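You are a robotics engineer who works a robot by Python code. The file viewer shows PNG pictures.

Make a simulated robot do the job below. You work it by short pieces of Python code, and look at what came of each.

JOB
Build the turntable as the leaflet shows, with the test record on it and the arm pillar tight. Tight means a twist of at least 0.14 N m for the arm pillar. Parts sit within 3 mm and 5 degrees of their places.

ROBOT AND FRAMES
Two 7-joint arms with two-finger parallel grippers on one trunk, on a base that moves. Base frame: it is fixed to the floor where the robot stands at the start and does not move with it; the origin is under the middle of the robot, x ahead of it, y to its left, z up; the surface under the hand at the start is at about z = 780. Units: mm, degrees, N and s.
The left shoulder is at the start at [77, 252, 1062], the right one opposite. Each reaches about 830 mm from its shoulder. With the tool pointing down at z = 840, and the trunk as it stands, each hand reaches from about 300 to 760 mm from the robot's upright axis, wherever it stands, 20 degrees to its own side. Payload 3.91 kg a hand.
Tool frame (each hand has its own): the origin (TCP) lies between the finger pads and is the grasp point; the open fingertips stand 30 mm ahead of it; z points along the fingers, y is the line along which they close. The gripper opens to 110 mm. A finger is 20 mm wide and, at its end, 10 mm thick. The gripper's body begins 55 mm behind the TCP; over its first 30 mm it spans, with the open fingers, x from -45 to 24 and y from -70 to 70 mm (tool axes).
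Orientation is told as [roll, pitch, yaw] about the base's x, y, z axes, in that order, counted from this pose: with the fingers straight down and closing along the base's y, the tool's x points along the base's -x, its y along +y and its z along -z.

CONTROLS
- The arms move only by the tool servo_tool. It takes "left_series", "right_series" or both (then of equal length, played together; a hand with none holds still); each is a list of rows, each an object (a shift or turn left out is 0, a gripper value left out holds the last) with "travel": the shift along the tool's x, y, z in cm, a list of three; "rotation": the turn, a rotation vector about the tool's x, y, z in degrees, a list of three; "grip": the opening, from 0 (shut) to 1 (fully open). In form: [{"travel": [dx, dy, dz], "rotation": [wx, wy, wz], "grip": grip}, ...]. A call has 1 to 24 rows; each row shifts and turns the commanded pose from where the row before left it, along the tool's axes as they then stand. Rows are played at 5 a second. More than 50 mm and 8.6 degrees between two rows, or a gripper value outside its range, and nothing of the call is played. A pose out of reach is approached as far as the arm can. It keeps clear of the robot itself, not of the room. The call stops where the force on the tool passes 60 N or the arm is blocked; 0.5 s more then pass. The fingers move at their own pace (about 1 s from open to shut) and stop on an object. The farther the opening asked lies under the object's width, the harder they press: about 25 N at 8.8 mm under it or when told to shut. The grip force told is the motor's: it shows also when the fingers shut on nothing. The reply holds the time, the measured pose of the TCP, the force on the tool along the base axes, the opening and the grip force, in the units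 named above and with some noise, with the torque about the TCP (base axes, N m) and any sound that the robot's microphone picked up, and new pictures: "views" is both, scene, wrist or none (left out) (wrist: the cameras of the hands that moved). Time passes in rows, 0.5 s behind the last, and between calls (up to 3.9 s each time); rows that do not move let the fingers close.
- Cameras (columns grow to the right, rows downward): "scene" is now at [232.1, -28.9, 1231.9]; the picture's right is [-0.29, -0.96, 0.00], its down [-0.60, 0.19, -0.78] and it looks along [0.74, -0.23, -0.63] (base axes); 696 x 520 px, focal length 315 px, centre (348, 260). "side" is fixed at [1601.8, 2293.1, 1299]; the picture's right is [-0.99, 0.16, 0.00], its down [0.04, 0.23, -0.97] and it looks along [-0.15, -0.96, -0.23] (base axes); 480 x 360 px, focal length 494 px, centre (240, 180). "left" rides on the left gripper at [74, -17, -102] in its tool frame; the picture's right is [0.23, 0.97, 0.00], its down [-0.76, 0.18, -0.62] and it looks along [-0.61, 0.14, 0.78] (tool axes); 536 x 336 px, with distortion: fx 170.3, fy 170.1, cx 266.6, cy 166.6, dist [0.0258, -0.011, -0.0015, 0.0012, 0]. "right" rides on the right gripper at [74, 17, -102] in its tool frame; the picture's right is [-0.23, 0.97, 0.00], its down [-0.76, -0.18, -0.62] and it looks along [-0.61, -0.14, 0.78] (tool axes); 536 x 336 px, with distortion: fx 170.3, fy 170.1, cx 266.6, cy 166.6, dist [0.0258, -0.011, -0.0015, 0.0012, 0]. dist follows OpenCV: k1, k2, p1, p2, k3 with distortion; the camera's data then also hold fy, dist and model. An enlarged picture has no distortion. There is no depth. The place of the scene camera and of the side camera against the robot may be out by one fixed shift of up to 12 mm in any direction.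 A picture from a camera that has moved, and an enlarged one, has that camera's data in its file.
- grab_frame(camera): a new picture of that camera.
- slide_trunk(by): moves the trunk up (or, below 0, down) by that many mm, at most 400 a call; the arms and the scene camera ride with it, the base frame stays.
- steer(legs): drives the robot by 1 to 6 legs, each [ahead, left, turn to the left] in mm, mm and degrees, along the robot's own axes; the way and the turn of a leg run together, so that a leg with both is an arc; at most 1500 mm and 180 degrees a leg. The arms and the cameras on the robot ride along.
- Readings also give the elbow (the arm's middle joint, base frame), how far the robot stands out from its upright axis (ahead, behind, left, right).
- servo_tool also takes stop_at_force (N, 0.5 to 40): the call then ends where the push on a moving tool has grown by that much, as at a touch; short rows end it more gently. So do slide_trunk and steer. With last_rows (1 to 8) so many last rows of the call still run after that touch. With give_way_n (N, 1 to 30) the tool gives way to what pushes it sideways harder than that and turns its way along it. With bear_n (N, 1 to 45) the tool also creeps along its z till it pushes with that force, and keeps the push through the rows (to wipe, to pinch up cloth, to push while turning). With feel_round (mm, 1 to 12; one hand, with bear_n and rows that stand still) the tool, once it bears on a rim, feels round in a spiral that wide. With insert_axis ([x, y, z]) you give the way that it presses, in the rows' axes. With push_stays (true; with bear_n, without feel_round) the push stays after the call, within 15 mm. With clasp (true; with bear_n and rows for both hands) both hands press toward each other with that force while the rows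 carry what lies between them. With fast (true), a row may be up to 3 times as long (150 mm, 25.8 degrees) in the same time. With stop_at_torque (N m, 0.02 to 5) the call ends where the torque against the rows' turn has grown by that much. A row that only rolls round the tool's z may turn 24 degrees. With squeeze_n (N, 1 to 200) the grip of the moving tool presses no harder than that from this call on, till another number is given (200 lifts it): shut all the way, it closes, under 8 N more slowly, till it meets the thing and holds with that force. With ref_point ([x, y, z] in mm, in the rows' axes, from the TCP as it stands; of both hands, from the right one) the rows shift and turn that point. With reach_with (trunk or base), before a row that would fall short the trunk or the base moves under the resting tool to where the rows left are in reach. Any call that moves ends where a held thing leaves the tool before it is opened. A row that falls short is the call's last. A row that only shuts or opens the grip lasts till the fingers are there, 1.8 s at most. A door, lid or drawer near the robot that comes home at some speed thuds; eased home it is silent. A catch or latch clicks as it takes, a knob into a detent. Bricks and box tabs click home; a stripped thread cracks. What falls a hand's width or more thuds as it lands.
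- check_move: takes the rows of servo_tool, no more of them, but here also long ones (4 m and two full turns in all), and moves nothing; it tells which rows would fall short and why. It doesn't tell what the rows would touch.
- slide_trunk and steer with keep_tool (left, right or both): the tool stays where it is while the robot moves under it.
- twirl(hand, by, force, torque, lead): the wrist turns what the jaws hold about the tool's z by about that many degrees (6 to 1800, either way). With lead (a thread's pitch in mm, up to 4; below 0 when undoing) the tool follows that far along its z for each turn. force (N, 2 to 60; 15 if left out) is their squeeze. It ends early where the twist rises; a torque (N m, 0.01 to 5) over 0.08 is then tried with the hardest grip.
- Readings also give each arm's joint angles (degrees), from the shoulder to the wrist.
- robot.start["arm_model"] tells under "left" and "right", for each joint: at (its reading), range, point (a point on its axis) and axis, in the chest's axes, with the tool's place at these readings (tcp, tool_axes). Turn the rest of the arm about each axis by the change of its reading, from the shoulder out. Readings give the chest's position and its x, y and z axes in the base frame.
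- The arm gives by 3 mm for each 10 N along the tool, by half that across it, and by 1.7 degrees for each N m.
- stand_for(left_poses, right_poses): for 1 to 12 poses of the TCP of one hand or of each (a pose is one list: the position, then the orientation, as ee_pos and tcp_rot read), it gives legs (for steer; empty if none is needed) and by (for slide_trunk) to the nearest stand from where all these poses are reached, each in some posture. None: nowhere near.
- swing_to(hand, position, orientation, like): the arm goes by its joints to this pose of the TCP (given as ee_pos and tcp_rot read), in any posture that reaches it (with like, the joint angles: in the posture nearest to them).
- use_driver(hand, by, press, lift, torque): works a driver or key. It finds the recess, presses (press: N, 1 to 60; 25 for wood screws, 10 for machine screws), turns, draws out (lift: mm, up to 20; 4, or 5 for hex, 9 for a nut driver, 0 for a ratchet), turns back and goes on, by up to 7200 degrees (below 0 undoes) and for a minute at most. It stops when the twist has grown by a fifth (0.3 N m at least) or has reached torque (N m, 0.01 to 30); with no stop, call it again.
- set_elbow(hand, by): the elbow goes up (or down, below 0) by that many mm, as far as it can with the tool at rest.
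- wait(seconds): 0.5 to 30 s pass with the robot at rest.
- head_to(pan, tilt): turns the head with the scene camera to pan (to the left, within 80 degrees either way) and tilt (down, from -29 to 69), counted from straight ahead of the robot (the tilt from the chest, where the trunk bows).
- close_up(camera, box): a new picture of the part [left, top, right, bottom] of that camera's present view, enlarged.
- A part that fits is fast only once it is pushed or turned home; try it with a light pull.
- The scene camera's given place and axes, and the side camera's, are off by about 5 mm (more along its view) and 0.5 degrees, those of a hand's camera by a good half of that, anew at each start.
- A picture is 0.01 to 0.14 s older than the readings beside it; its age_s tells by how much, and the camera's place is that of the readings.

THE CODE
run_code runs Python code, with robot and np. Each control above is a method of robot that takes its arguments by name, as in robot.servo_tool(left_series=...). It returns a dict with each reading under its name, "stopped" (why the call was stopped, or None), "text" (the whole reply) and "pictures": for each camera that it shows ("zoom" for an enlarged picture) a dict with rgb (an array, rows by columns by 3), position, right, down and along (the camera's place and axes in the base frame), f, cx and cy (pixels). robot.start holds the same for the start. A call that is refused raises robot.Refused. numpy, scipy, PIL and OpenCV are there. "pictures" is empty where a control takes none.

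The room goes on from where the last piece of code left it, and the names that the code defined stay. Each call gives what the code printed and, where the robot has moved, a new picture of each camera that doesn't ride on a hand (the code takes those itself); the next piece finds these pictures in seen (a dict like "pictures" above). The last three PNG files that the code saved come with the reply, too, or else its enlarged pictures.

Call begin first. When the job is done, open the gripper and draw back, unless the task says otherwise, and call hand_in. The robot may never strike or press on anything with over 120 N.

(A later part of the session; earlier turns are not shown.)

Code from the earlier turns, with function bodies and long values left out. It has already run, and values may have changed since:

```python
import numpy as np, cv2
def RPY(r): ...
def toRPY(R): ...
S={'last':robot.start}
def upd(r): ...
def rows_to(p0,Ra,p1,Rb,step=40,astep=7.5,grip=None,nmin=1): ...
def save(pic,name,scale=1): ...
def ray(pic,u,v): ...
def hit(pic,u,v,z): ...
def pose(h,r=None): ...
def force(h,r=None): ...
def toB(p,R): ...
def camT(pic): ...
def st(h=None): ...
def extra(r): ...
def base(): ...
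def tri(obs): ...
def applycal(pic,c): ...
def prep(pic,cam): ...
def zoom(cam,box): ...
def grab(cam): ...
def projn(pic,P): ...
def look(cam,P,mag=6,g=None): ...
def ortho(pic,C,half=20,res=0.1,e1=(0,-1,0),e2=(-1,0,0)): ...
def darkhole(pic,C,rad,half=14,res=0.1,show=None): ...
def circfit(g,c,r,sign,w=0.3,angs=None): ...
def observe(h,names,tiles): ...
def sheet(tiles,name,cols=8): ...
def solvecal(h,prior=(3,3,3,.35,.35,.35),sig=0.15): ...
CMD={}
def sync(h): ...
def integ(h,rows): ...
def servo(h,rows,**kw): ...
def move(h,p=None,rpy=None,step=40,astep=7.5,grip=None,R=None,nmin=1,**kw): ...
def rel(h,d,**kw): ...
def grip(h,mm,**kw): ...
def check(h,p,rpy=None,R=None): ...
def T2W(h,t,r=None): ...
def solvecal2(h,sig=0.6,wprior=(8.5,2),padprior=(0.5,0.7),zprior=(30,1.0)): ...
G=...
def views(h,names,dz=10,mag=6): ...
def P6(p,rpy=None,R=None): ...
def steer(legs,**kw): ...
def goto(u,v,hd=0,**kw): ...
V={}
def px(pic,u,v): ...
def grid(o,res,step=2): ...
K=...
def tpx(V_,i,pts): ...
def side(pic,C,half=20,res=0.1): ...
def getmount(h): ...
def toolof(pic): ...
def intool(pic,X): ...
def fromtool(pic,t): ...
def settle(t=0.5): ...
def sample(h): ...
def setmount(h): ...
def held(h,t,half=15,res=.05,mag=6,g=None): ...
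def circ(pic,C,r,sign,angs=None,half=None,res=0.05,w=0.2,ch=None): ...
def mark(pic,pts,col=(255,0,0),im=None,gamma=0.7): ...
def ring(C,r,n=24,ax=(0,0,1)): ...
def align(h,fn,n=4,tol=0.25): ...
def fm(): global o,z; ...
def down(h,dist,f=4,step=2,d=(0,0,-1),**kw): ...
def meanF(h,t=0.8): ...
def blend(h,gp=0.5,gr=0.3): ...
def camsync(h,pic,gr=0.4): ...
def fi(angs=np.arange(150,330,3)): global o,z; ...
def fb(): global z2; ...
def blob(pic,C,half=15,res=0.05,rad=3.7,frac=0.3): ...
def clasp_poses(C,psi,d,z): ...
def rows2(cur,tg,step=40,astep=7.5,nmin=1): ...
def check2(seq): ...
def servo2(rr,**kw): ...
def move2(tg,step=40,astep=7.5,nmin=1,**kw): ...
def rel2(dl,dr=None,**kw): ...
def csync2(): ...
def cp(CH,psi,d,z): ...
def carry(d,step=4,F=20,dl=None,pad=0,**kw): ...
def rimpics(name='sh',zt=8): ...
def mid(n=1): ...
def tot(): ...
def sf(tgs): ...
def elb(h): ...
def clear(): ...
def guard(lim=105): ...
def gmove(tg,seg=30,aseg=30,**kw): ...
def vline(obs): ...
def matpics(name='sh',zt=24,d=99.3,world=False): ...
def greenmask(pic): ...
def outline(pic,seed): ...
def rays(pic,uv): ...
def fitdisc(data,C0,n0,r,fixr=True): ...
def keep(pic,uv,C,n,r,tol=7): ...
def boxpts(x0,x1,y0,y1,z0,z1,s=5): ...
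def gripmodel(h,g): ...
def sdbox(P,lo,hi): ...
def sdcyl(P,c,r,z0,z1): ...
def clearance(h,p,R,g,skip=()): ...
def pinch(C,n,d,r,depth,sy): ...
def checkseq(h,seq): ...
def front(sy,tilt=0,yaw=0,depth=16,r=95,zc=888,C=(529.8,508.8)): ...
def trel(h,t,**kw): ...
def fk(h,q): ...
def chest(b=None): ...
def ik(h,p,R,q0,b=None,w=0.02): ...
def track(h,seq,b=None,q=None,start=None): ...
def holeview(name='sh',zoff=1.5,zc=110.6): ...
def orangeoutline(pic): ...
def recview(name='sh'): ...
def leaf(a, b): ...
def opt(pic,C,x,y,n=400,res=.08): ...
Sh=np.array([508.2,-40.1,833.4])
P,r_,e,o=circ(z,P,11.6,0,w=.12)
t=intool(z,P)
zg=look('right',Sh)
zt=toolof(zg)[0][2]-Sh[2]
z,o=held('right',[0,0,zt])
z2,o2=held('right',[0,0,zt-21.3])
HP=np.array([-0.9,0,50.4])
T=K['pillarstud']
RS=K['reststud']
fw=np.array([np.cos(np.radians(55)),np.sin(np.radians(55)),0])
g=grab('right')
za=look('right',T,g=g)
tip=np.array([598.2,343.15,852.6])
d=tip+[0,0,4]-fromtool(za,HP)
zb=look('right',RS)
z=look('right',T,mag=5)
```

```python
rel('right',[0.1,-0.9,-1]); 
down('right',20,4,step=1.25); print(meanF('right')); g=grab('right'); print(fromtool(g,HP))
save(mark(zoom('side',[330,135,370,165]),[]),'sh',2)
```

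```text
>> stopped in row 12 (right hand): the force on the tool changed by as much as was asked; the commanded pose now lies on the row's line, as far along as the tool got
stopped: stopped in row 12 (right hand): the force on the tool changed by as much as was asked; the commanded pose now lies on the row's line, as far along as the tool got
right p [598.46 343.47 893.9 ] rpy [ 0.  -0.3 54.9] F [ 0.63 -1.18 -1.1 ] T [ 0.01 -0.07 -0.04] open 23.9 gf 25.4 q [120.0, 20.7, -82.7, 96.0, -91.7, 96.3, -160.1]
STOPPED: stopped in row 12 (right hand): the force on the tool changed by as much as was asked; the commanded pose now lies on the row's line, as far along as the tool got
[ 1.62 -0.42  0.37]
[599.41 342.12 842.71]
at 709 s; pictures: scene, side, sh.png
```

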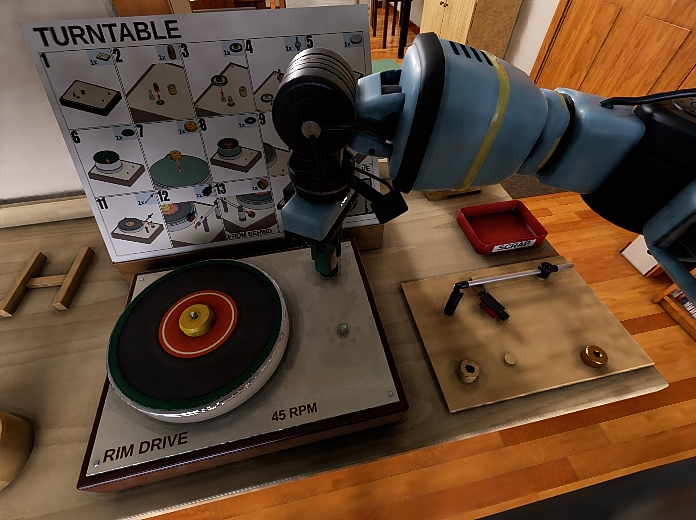

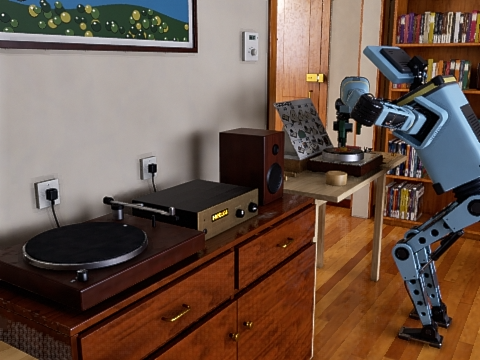

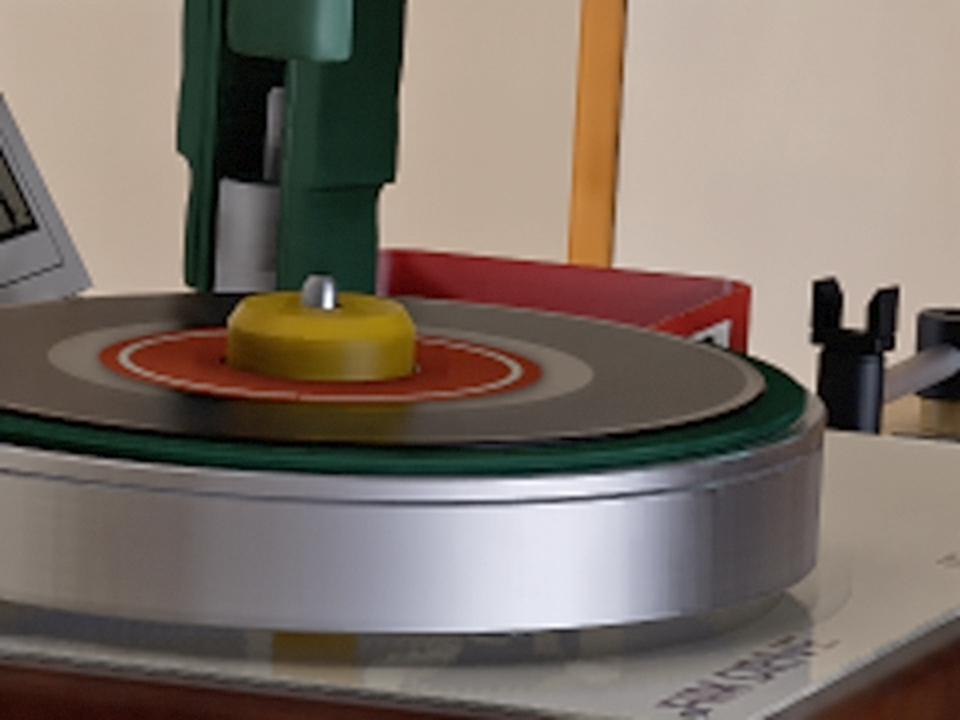

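```python
def turn(deg,step=12,tq=0.1,bear=4,ref=(-0.9,0,0)):
    n=int(np.ceil(abs(deg)/step)); kw={}
    if bear: kw['bear_n']=bear
    if tq: kw['stop_at_torque']=tq
    r=servo('right',[{'rotation':[0,0,deg/n]}]*n,ref_point=list(ref),**kw); st('right'); g=grab('right'); print('   camz',toolof(g)[0]); return r
for i in range(3):
    r=turn(96)
    if r['stopped']: break
```

```text
right p [596.13 344.63 894.1 ] rpy [  0.   -0.1 -41.4] F [1.19 0.77 3.3 ] T [0.02 0.04 0.03] open 23.9 gf 24.6 q [118.5, 20.0, -80.9, 95.7, -93.0, 98.0, -63.8]
   camz [597.52 345.12 893.57]
right p [599.9  344.86 892.7 ] rpy [  -0.1    0.2 -137.3] F [4.23 1.69 2.8 ] T [-0.03 -0.09  0.03] open 23.9 gf 24.6 q [116.5, 19.7, -78.4, 95.4, -94.8, 100.0, 31.7]
   camz [600.79 345.53 892.48]
right p [599.89 342.74 893.1 ] rpy [ -0.1   0.  127. ] F [ 2.58 -0.68  3.5 ] T [-0.03  0.    0.03] open 23.9 gf 24.5 q [113.7, 19.3, -74.9, 95.6, -97.2, 102.8, 127.1]
   camz [600.11 343.41 892.54]
at 715 s; pictures: scene, side
```

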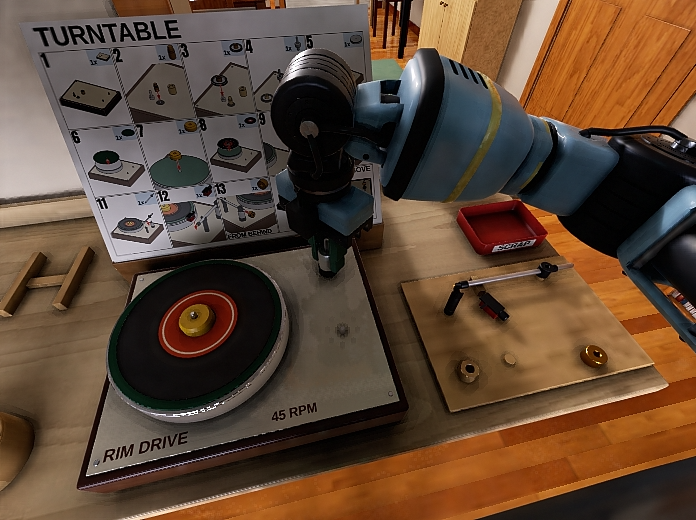

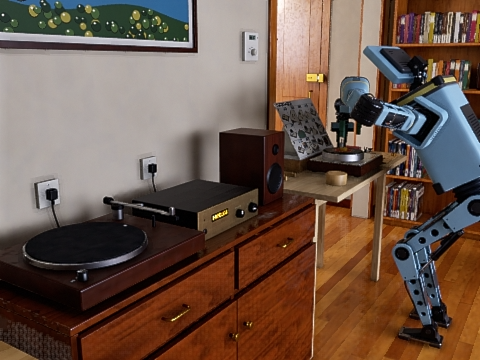

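```python
grip('right',34); settle(); z=look('right',[599,343.7,889]); camsync('right',z)
P,r_,e,o=circ(z,[599,343.7,toolof(z)[0][2]-3],11.2,0,w=.12); t=intool(z,P); print(P,r_,e,t); save(o,'sh')
trel('right',[t[0],t[1],0])
servo('right',[{'rotation':[0,0,-22]}]*10); st('right')
r=upd(robot.twirl(hand='right',by=1800,force=15,torque=0.2,lead=1.25)); extra(r); sync('right'); st('right')
```

```text
[599.39 344.17 889.56] 11.308383796302138 0.04954540092563562 [-1.05  0.15  3.  ]
right p [597.75 344.59 892.2 ] rpy [  0.2   0.2 -12.8] F [ 0.34 -0.24 -0.3 ] T [-0.01  0.01 -0.02] open 33.9 gf 0.1 q [118.3, 20.2, -80.9, 95.7, -92.9, 97.9, -92.5]
  >> fingers rolled: 1144.0
  >> strokes: 10
  >> stopped: the twist at the wrist rose to the torque asked for
right p [597.24 344.27 887.5 ] rpy [  0.1   0.6 -86.8] F [0.6  0.52 0.3 ] T [-0.02  0.01 -0.04] open 37.9 gf 0.0 q [113.3, 19.6, -75.1, 95.9, -97.4, 101.9, -19.2]
STOPPED: the twist at the wrist rose to the torque asked for
at 797 s; pictures: scene, side, sh.png
```

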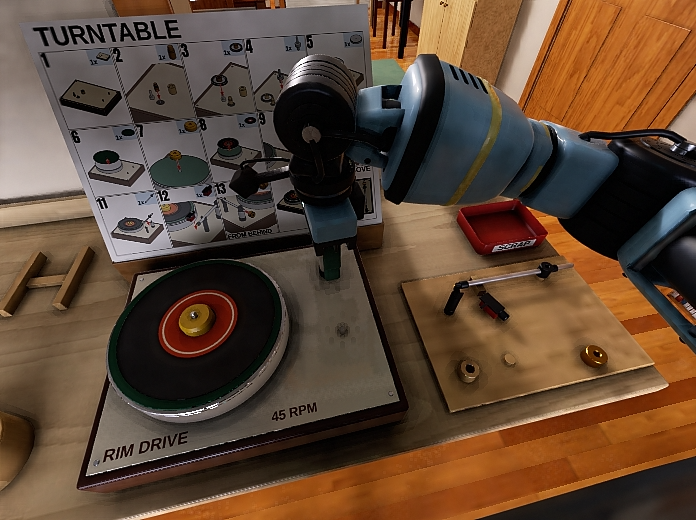

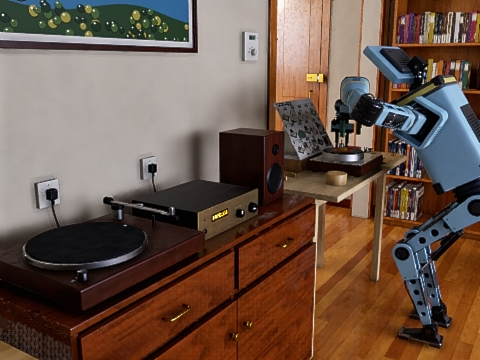

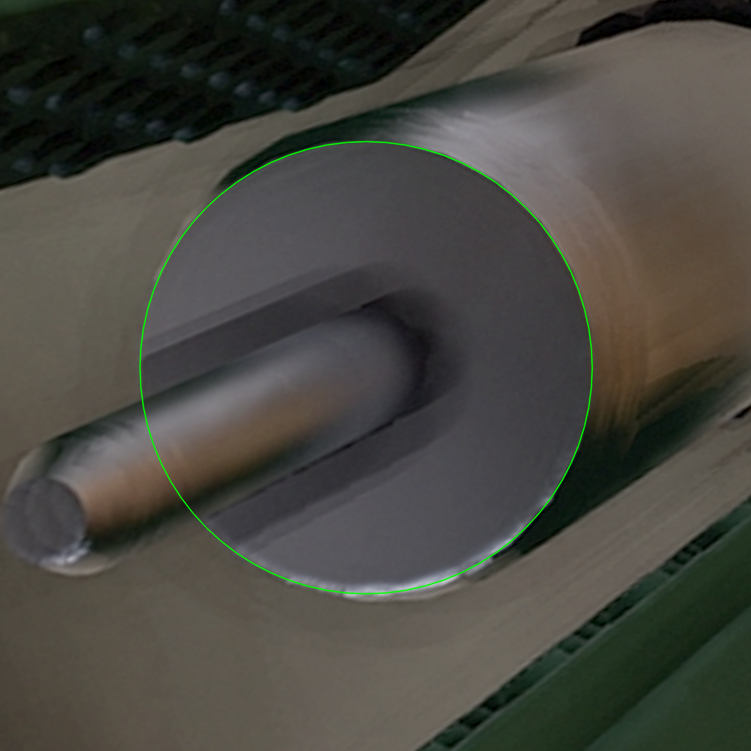

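```python
def meanT(h,n=5):
    Ts=[];Fs=[]
    for i in range(n):
        settle(0.5); F,T_=force(h); Ts.append(T_);Fs.append(F)
    return np.mean(Fs,0),np.mean(Ts,0)
zk0=look('right',[599,343.7,845],mag=6)
grip('right',0,squeeze_n=25); F0,T0=meanT('right'); print('start',F0,T0*100,S['last']['right_opening'])
tot_=0
for i in range(14):
    servo('right',[{'rotation':[0,0,1.0]}]); tot_+=1; F,T_=meanT('right',4); print(tot_,F,'Tz',round(T_[2],3),toRPY(pose('right')[1])[2].round(1))
    if T_[2]>0.19: break
```

```text
start [-0.05  0.12  0.36] [ 0.66 -0.75  1.4 ] 24.0
1 [0.71 0.25 0.05] Tz 0.24 -87.3
at 803 s; pictures: scene, side, 1408_zoom.png
```

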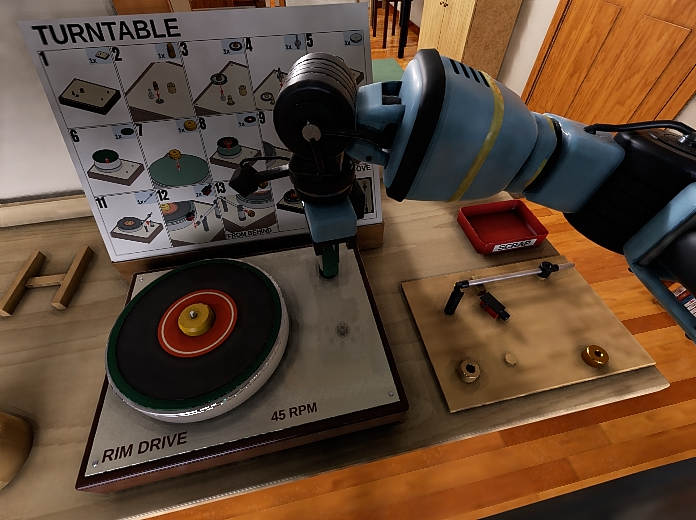

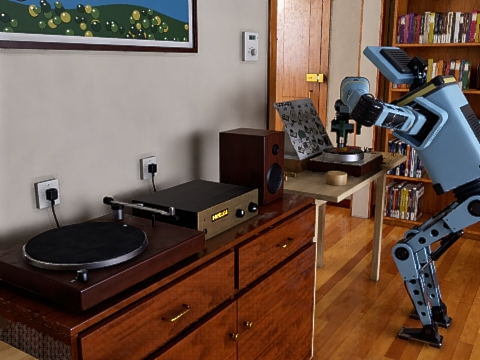

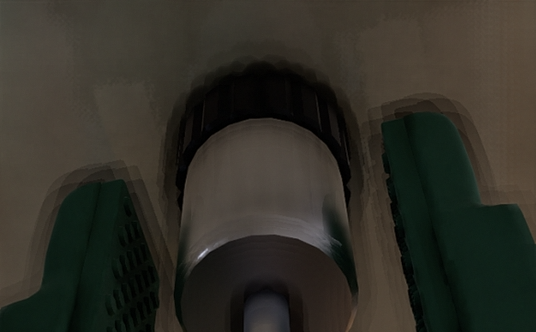

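```python
grip('right',40); rel('right',[0,0,60],step=12); 
G['pin']=np.array([599,343.7,880.]); V['pin']=[]; tiles=views('right',['pin'],dz=0,mag=4)
move('right',[560,343,950],[0,0,0]); tiles+=views('right',['pin'],dz=0,mag=4); camsync('right',V['pin'][-1])
move('right',[590,320,950],[0,0,55]); tiles+=views('right',['pin'],dz=0,mag=4); camsync('right',V['pin'][-1])
G['rest']=np.array([530,170,815.]); V['rest']=[]
move('right',[540,250,950],[0,0,0],grip=1)
for p,rpy in [([530,170,915],[0,0,0]),([530,170,915],[0,0,-90]),([530,170,915],[0,0,-175])]:
    move('right',p,rpy); tiles+=views('right',['rest'],dz=10,mag=6); camsync('right',V['rest'][-1])
sheet([mark(dict(rgb=t),[],gamma=.6) for t in tiles],'sh',3)
```

```text
!! cmd-meas [4.07 0.08 1.5 ] 0.14142134726242317
at 822 s; pictures: scene, side, sh.png
```

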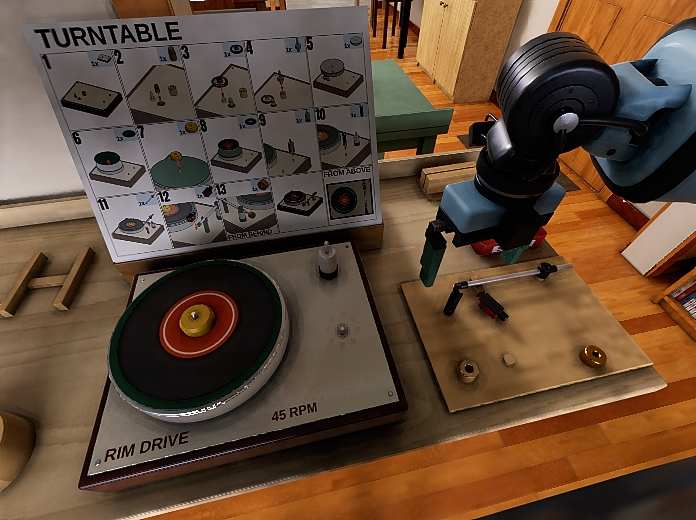

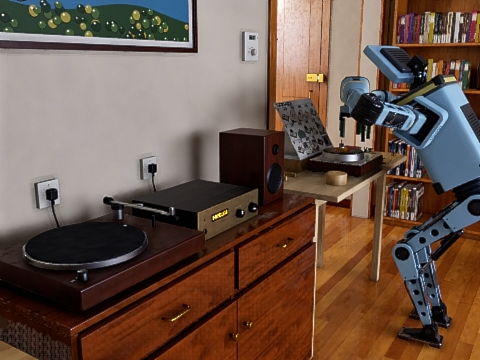

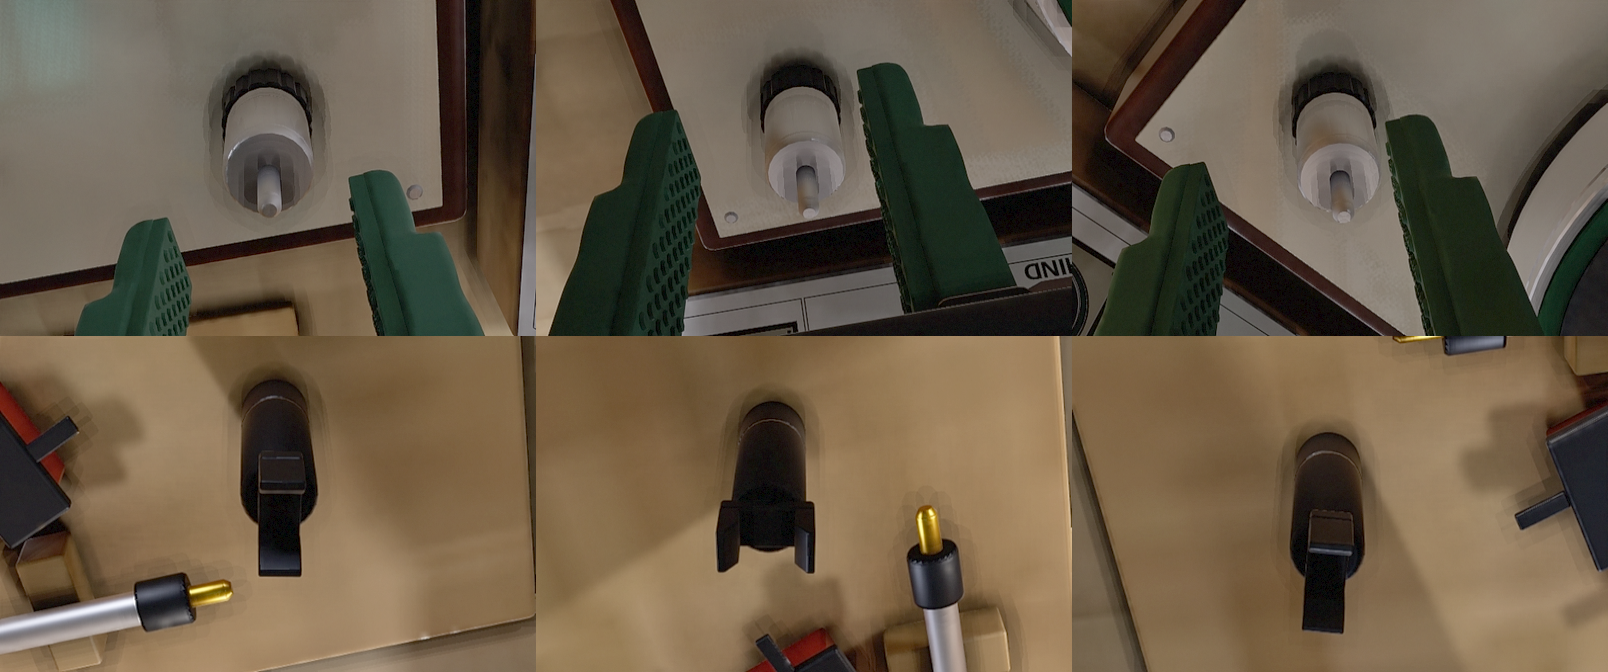

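```python
m=V['pin']; K['pin'],e=tri([px(m[0],269.5,211),px(m[1],810-536,212),px(m[2],1343-1072,216)]); print(K['pin'],e)
K['shoulder'],e=tri([px(m[0],268,172),px(m[1],805.5-536,173.5),px(m[2],1339-1072,176)]); print(K['shoulder'],e)
m=V['rest']
A1,e=tri([px(m[0],280,575.5-336),px(m[1],810.5-536,553-336),px(m[2],1331-1072,555-336)]); print(A1,e)
A2,e=tri([px(m[0],282,491-336),px(m[1],719.5-536,552-336),px(m[2],1323-1072,632-336)]); print(A2,e)
Cr=(A1+A2)/2; print(Cr,np.degrees(np.arctan2(*(A1-A2)[[1,0]])))
sheet([grid(mark(dict(rgb=ortho(z,Cr,20,.08)),[],gamma=.5),.08,2) for z in m],'sh',3)
```

```text
[599.13 343.37 904.55] [0.6, 1.05, 0.82]
[599.31 343.47 883.81] [0.27, 0.31, 0.47]
[532.08 171.53 852.92] [0.66, 0.7, 0.23]
[516.87 175.29 852.62] [0.91, 1.02, 0.15]
[524.48 173.41 852.77] -13.8753379917784
at 822 s; pictures: sh.png
```

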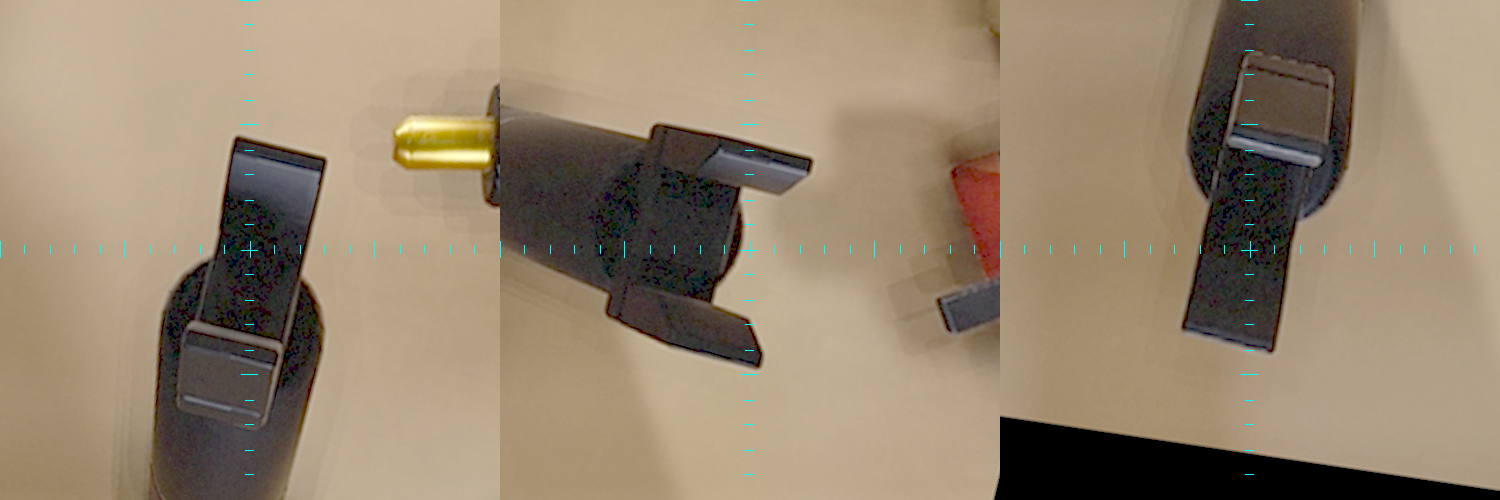

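```python
K['rest']=Cr
G['head']=np.array([517,112,795.]);G['atip']=np.array([553,160,805.]);G['hub']=np.array([552,-0.5,811.]);G['cw']=np.array([417,18,797.])
for n in('head','atip','hub','cw'): V[n]=[]
tiles=[]
for p,rpy in [([520,115,915],[0,0,-175]),([520,115,915],[0,0,-90]),([520,115,915],[0,0,0])]:
    move('right',p,rpy); tiles+=views('right',['head','atip'],dz=5); camsync('right',V['head'][-1])
sheet([mark(dict(rgb=t),[],gamma=.6) for t in tiles[0::2]+tiles[1::2]],'sh',3)
```

```text
at 830 s; pictures: scene, side, sh.png
```

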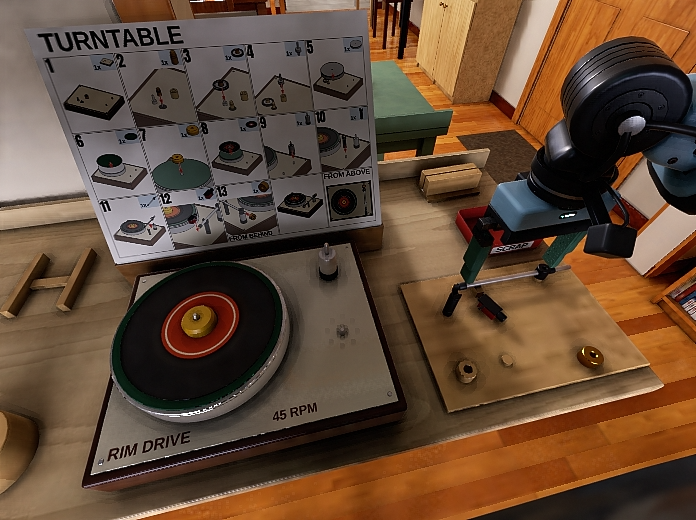

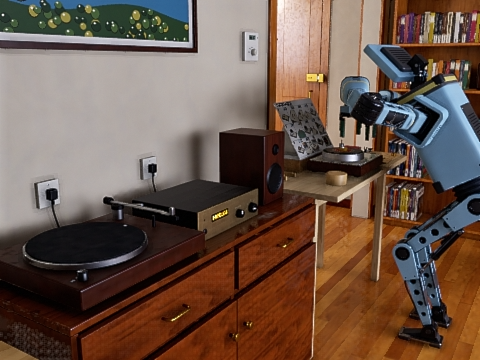

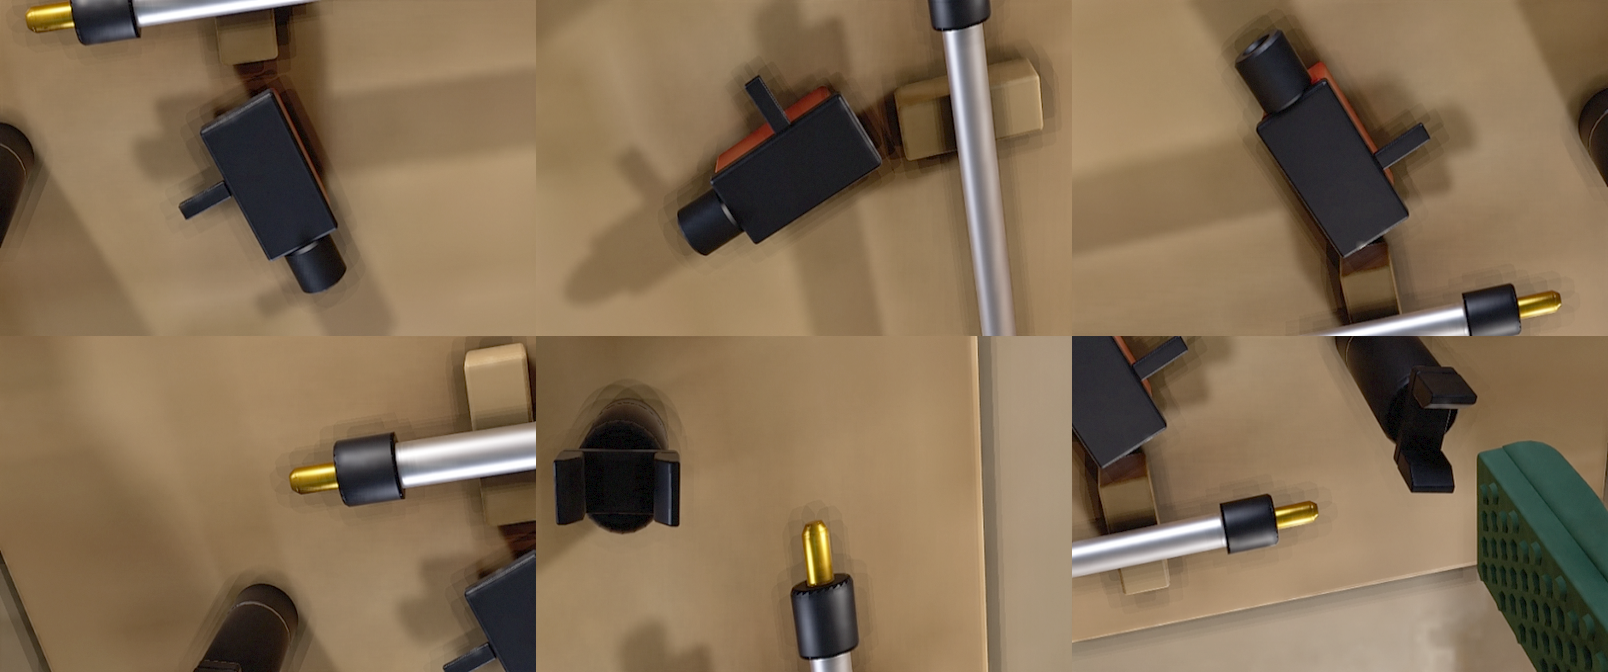

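```python
m=V['head']
def t3(m,a,b,c,row=0): return tri([px(m[0],a[0],a[1]-336*row),px(m[1],b[0]-536,b[1]-336*row),px(m[2],c[0]-1072,c[1]-336*row)])
HC={}
HC['FL']=t3(m,(201,133),(841,94),(1408,214))   # front, lift side
HC['FR']=t3(m,(271,95),(882,163),(1346,256))
HC['BL']=t3(m,(271,259),(712,181),(1324,85))
HC['BR']=t3(m,(336,231),(756,244),(1257,128))
HC['lift']=t3(m,(183,213),(752,82),(1426,134))
for k,v in HC.items(): print(k,v)
Hc=np.mean([HC[k][0] for k in('FL','FR','BL','BR')],0); ax=(HC['BL'][0]+HC['BR'][0]-HC['FL'][0]-HC['FR'][0])/2; print(Hc,np.linalg.norm(ax),np.degrees(np.arctan2(ax[1],ax[0])))
m=V['atip']; AT,e=t3(m,(291,480),(815,525),(1317,511),1); print('tip',AT,e)
AC,e=t3(m,(368,470),(824,618),(1250,523),1); print('collar',AC,e)
sheet([grid(mark(dict(rgb=ortho(z,Hc,35,.14)),[],gamma=.5),.14,2) for z in V['head']],'sh',3)
```

```text
FL (array([528.38, 125.33, 804.82]), [0.24, 0.81, 0.76])
FR (array([534.11, 109.81, 805.79]), [0.3, 0.78, 0.6])
BL (array([497.95, 114.08, 805.42]), [0.14, 1.29, 1.16])
BR (array([503.02,  98.6 , 806.18]), [0.14, 0.78, 0.86])
lift (array([511.88, 132.16, 806.18]), [0.26, 1.18, 0.96])
[515.87 111.96 805.55] 32.74736426623663 -159.9488210239416
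tip [555.3  155.35 806.89] [0.3, 0.94, 0.71]
collar [554.77 139.9  806.82] [0.38, 0.94, 0.69]
at 830 s; pictures: sh.png
```

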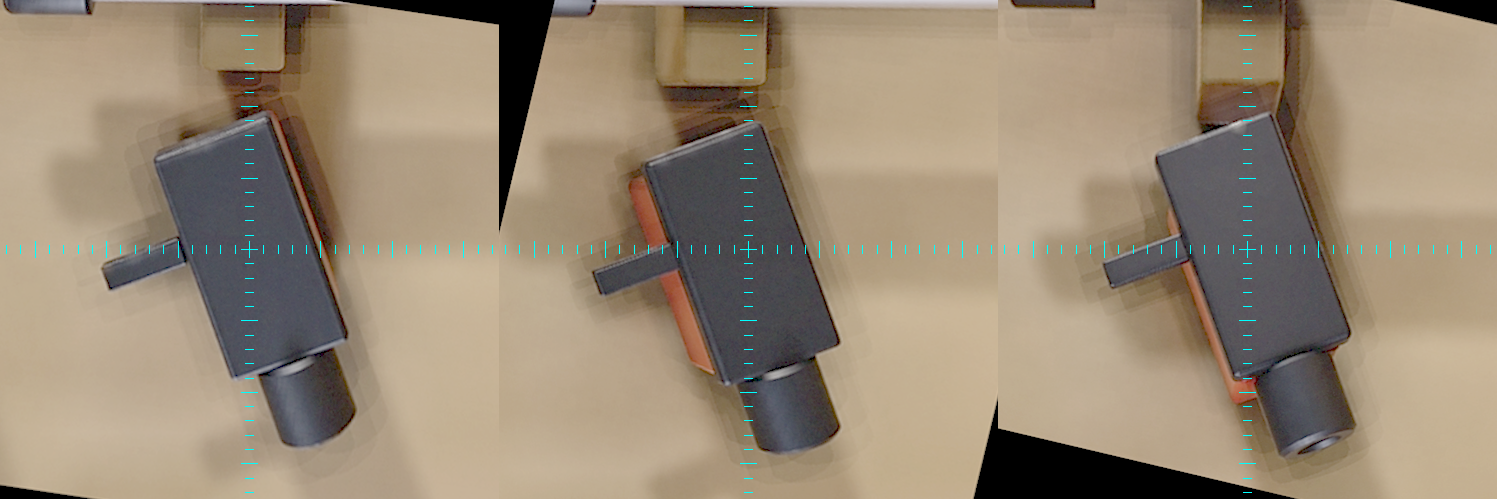

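```python
Cr=K['rest']; YR=-14.2
move('right',[Cr[0],Cr[1],915],[0,0,YR],grip=28/110); settle(); camsync('right',grab('right'))
move('right',[Cr[0],Cr[1],890],[0,0,YR],step=10); settle(); z=look('right',Cr); camsync('right',z)
def tview(z,t,half=15,res=.05,gamma=.5):
    p,R=toolof(z); return grid(mark(dict(rgb=ortho(z,fromtool(z,t),half,res,e1=-R[:,1],e2=R[:,0])),[],gamma=gamma),res,1)
t=intool(z,Cr); print(t); save(tview(z,[0,0,t[2]]),'sh')
```

```text
[-0.73 -0.6  38.23]
at 833 s; pictures: scene, side, sh.png
```

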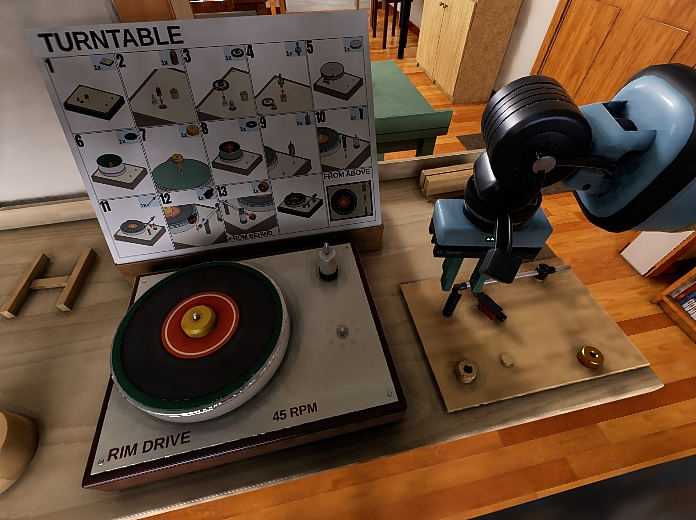

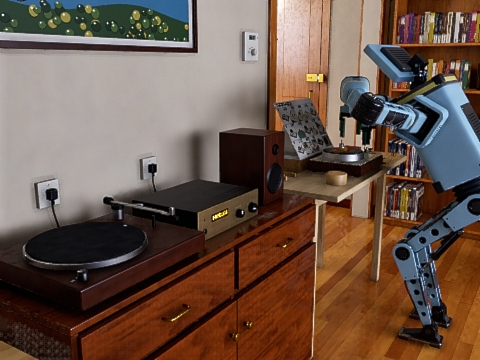

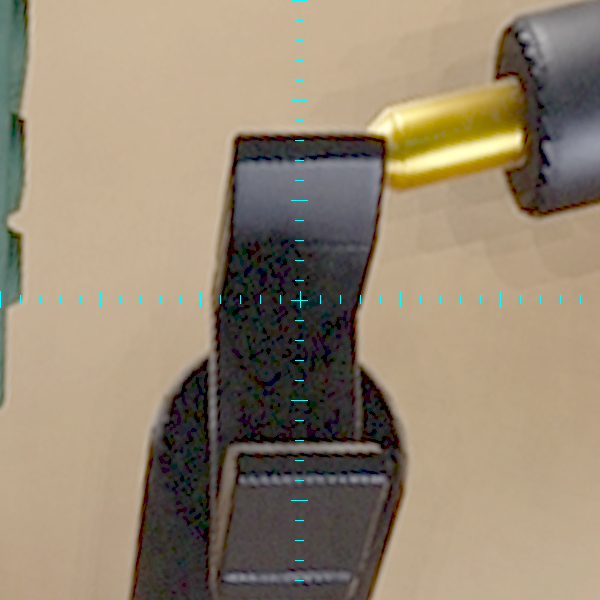

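```python
import inspect
print(pose('right'), pose('left'), base())
p=grab('right'); save(p['rgb'],'r0.png',2)
```

```text
(array([523.65, 174.83, 891.1 ]), array([[-0.97,  0.25, -0.  ],
       [ 0.25,  0.97, -0.  ],
       [ 0.  , -0.  , -1.  ]])) (array([ 429.15,  700.73, 1012.4 ]), array([[-0.97,  0.26,  0.  ],
       [ 0.26,  0.97,  0.  ],
       [ 0.  ,  0.  , -1.  ]])) (np.float64(92.36801863410258), np.float64(399.4899236947161), -0.10000000000000142)
at 833 s; pictures: r0.png.png
```

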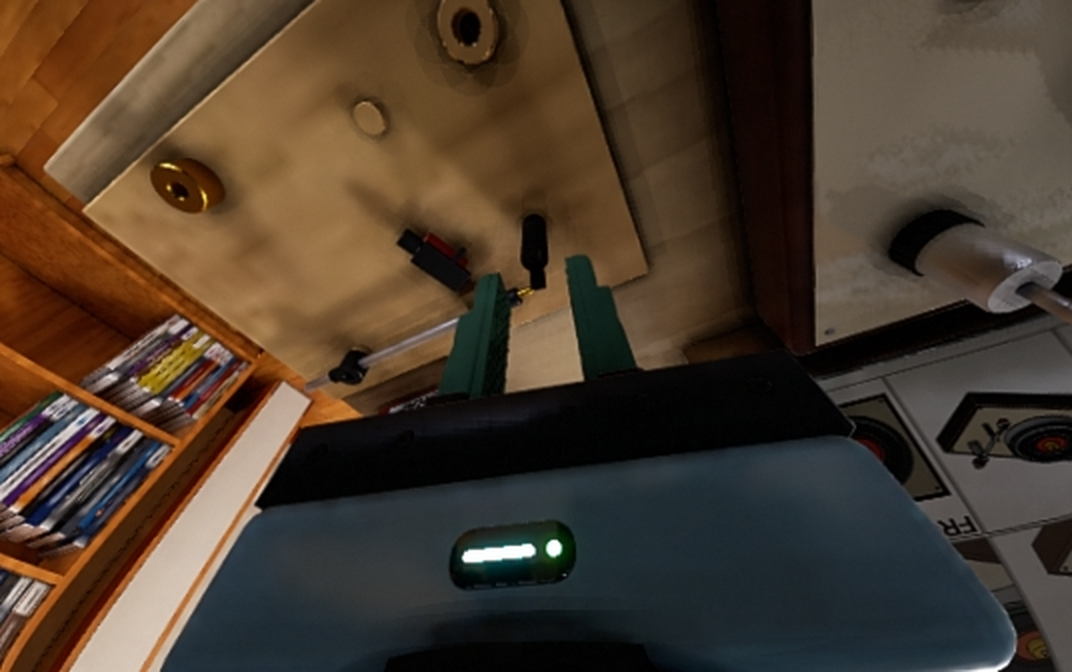

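```python
z,o=held('right',(0,0,38.2),half=15,res=0.05)
t0=tview(z,(0,0,38.2))
camsync('right',z)
print(CMD['right'][0])
r=down('right',CMD['right'][0][2]-840.6,f=4,step=5)
settle(0.6)
g=grab('right'); z2=look('right',fromtool(g,(0,0,15)),mag=3,g=g)
save(t0,'a'); save(z2,'b',1.5)
print(toolof(z2)[0])
```

```text
[523.77 174.51 891.02]
stopped: None
right p [521.97 174.17 839.  ] rpy [ -0.2   0.  -14.3] F [-0.73  0.69 -0.6 ] T [0.01 0.02 0.01] open 28.5 gf 0.1 q [112.3, 52.9, -84.6, 123.0, -96.5, 91.3, -96.2]
[523.28 174.7  839.  ]
at 837 s; pictures: scene, side, a.png, b.png
```

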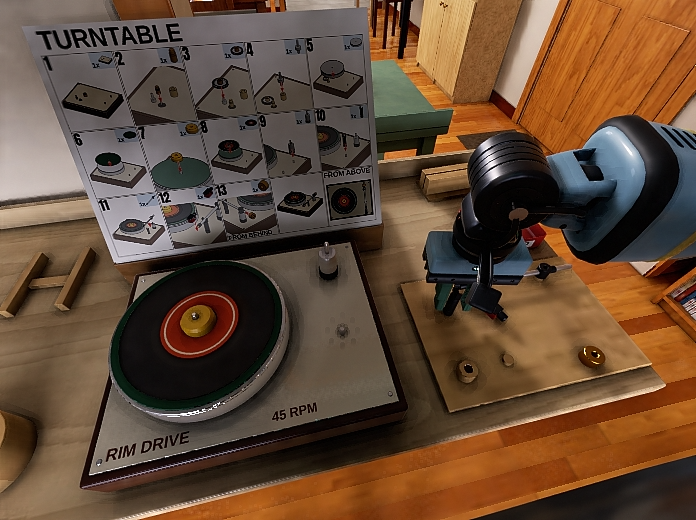

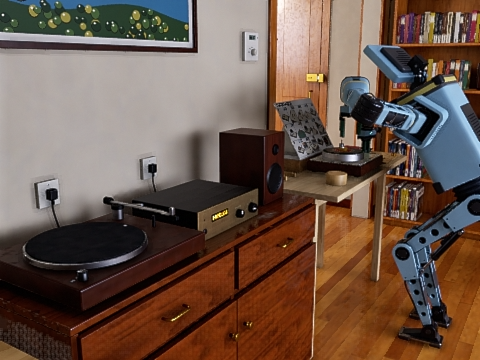

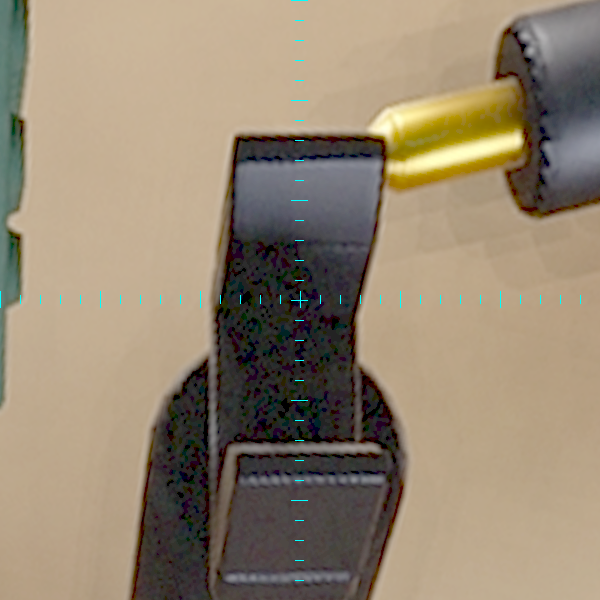

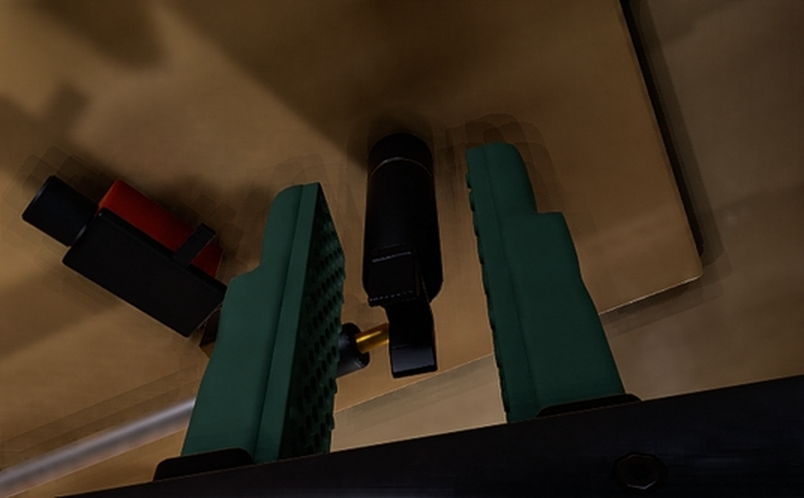

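```python
z,o=held('right',(0,0,-13.8),half=15,res=0.05)
t0=tview(z,(0,0,-13.8),half=20,res=0.0667)
z3,o=held('right',(0,0,40),half=15,res=0.05)
t1=tview(z3,(0,0,53),half=20,res=0.0667)
print(toolof(z)[0],toolof(z3)[0])
sheet([t0,t1],'a',2)
```

```text
[523.28 174.7  839.  ] [523.28 174.7  839.  ]
at 837 s; pictures: a.png
```

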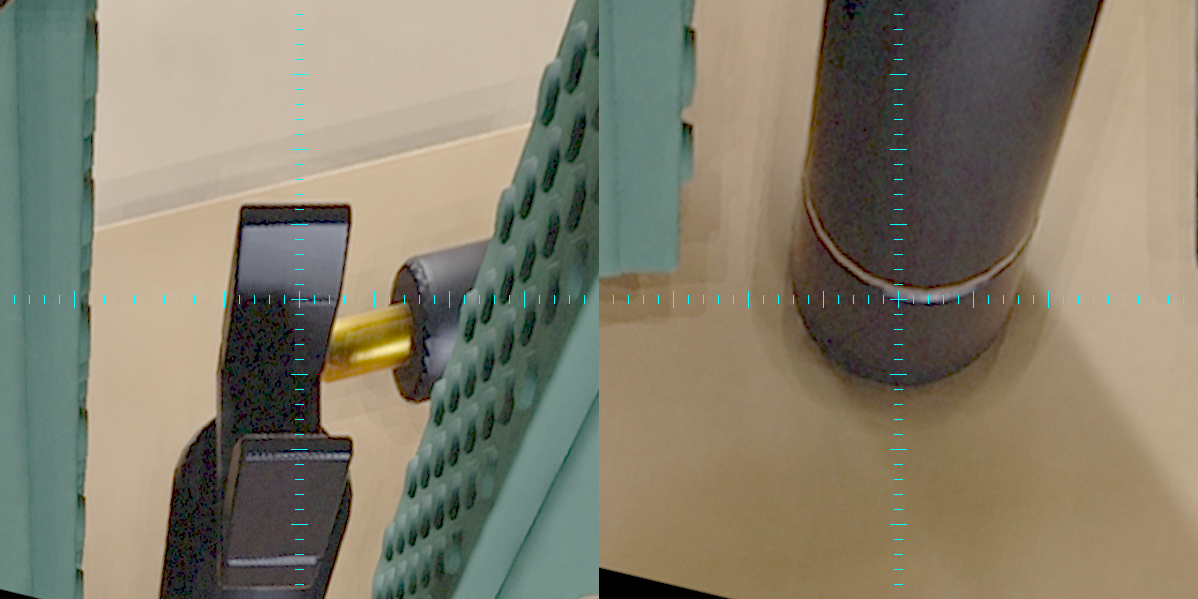

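```python
grip('right',17); 
r=grip('right',0,squeeze_n=200); settle(0.6); st('right')
rel('right',(0,0,20),step=5); settle(0.6); st('right')
z,o=held('right',(0,0,-13.8),half=15,res=0.05)
t0=tview(z,(0,0,-13.8),half=20,res=0.0667)
z3,o=held('right',(0,0,40),half=15,res=0.05)
t1=tview(z3,(0,0,53),half=20,res=0.0667)
sheet([t0,t1],'a',2)
```

```text
right p [521.9 174.1 839.1] rpy [ -0.1  -0.1 -14. ] F [-0.36 -0.05  0.1 ] T [-0.01  0.   -0.02] open 13.7 gf 24.8 q [112.4, 53.0, -84.6, 123.1, -96.5, 91.3, -96.7]
right p [523.75 175.32 860.  ] rpy [ -0.1  -0.1 -14. ] F [ 0.56 -0.04 -0.4 ] T [-0.01  0.02 -0.04] open 13.7 gf 24.9 q [114.2, 52.7, -83.0, 123.0, -94.0, 93.3, -96.4]
at 840 s; pictures: scene, side, a.png
```

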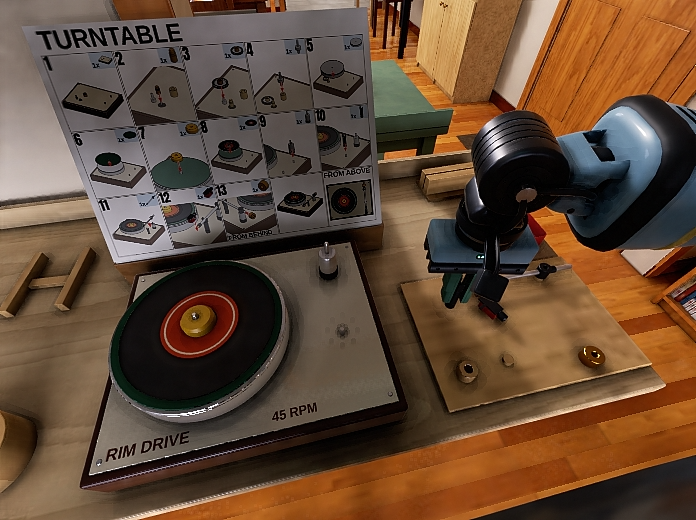

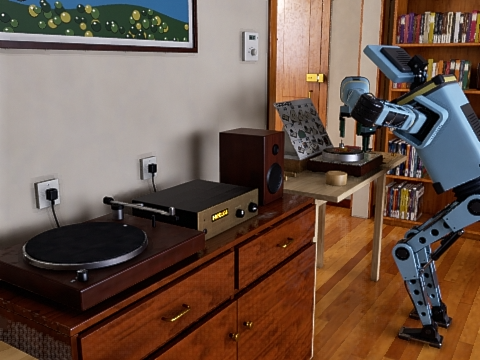

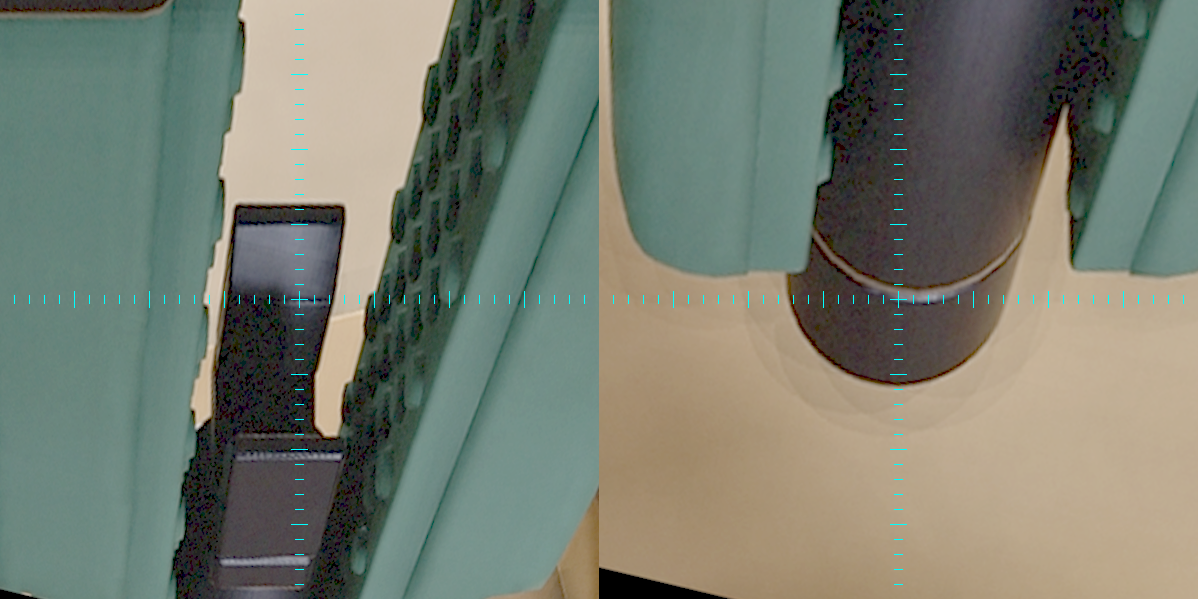

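```python
rel('right',(0,0,100),step=25)
move('right',(512,260,965),rpy=[0,0,-52],step=25,astep=6)
move('right',(500.45,343.8,950),rpy=[0,0,-90],step=25,astep=6)
settle(0.8); st('right')
g=grab('right'); camsync('right',g)
move('right',(500.45,343.8,920),rpy=[0,0,-90],step=10); settle(0.8); st('right')
z=look('right',np.array(K['reststud'])+[0,0,5],mag=5); print(toolof(z)[0])
zs=look('scene',np.array(K['reststud'])+[0,0,10],mag=8)
save(z,'a',1.5); save(zs,'b',1.2)
```

```text
right p [498.52 344.58 950.5 ] rpy [  0.2   0.3 -89.8] F [-0.48 -0.82  0.  ] T [ 0.02 -0.06 -0.04] open 13.6 gf 25.2 q [130.2, 23.8, -83.7, 115.3, -79.6, 95.2, 1.7]
right p [500.11 346.1  920.2 ] rpy [  0.1   0.2 -90.2] F [-0.33 -0.69 -0.3 ] T [-0.03  0.03 -0.02] open 13.6 gf 24.8 q [127.3, 24.0, -85.9, 115.9, -83.4, 93.2, 2.2]
[501.12 345.98 918.53]
at 848 s; pictures: scene, side, a.png, b.png
```

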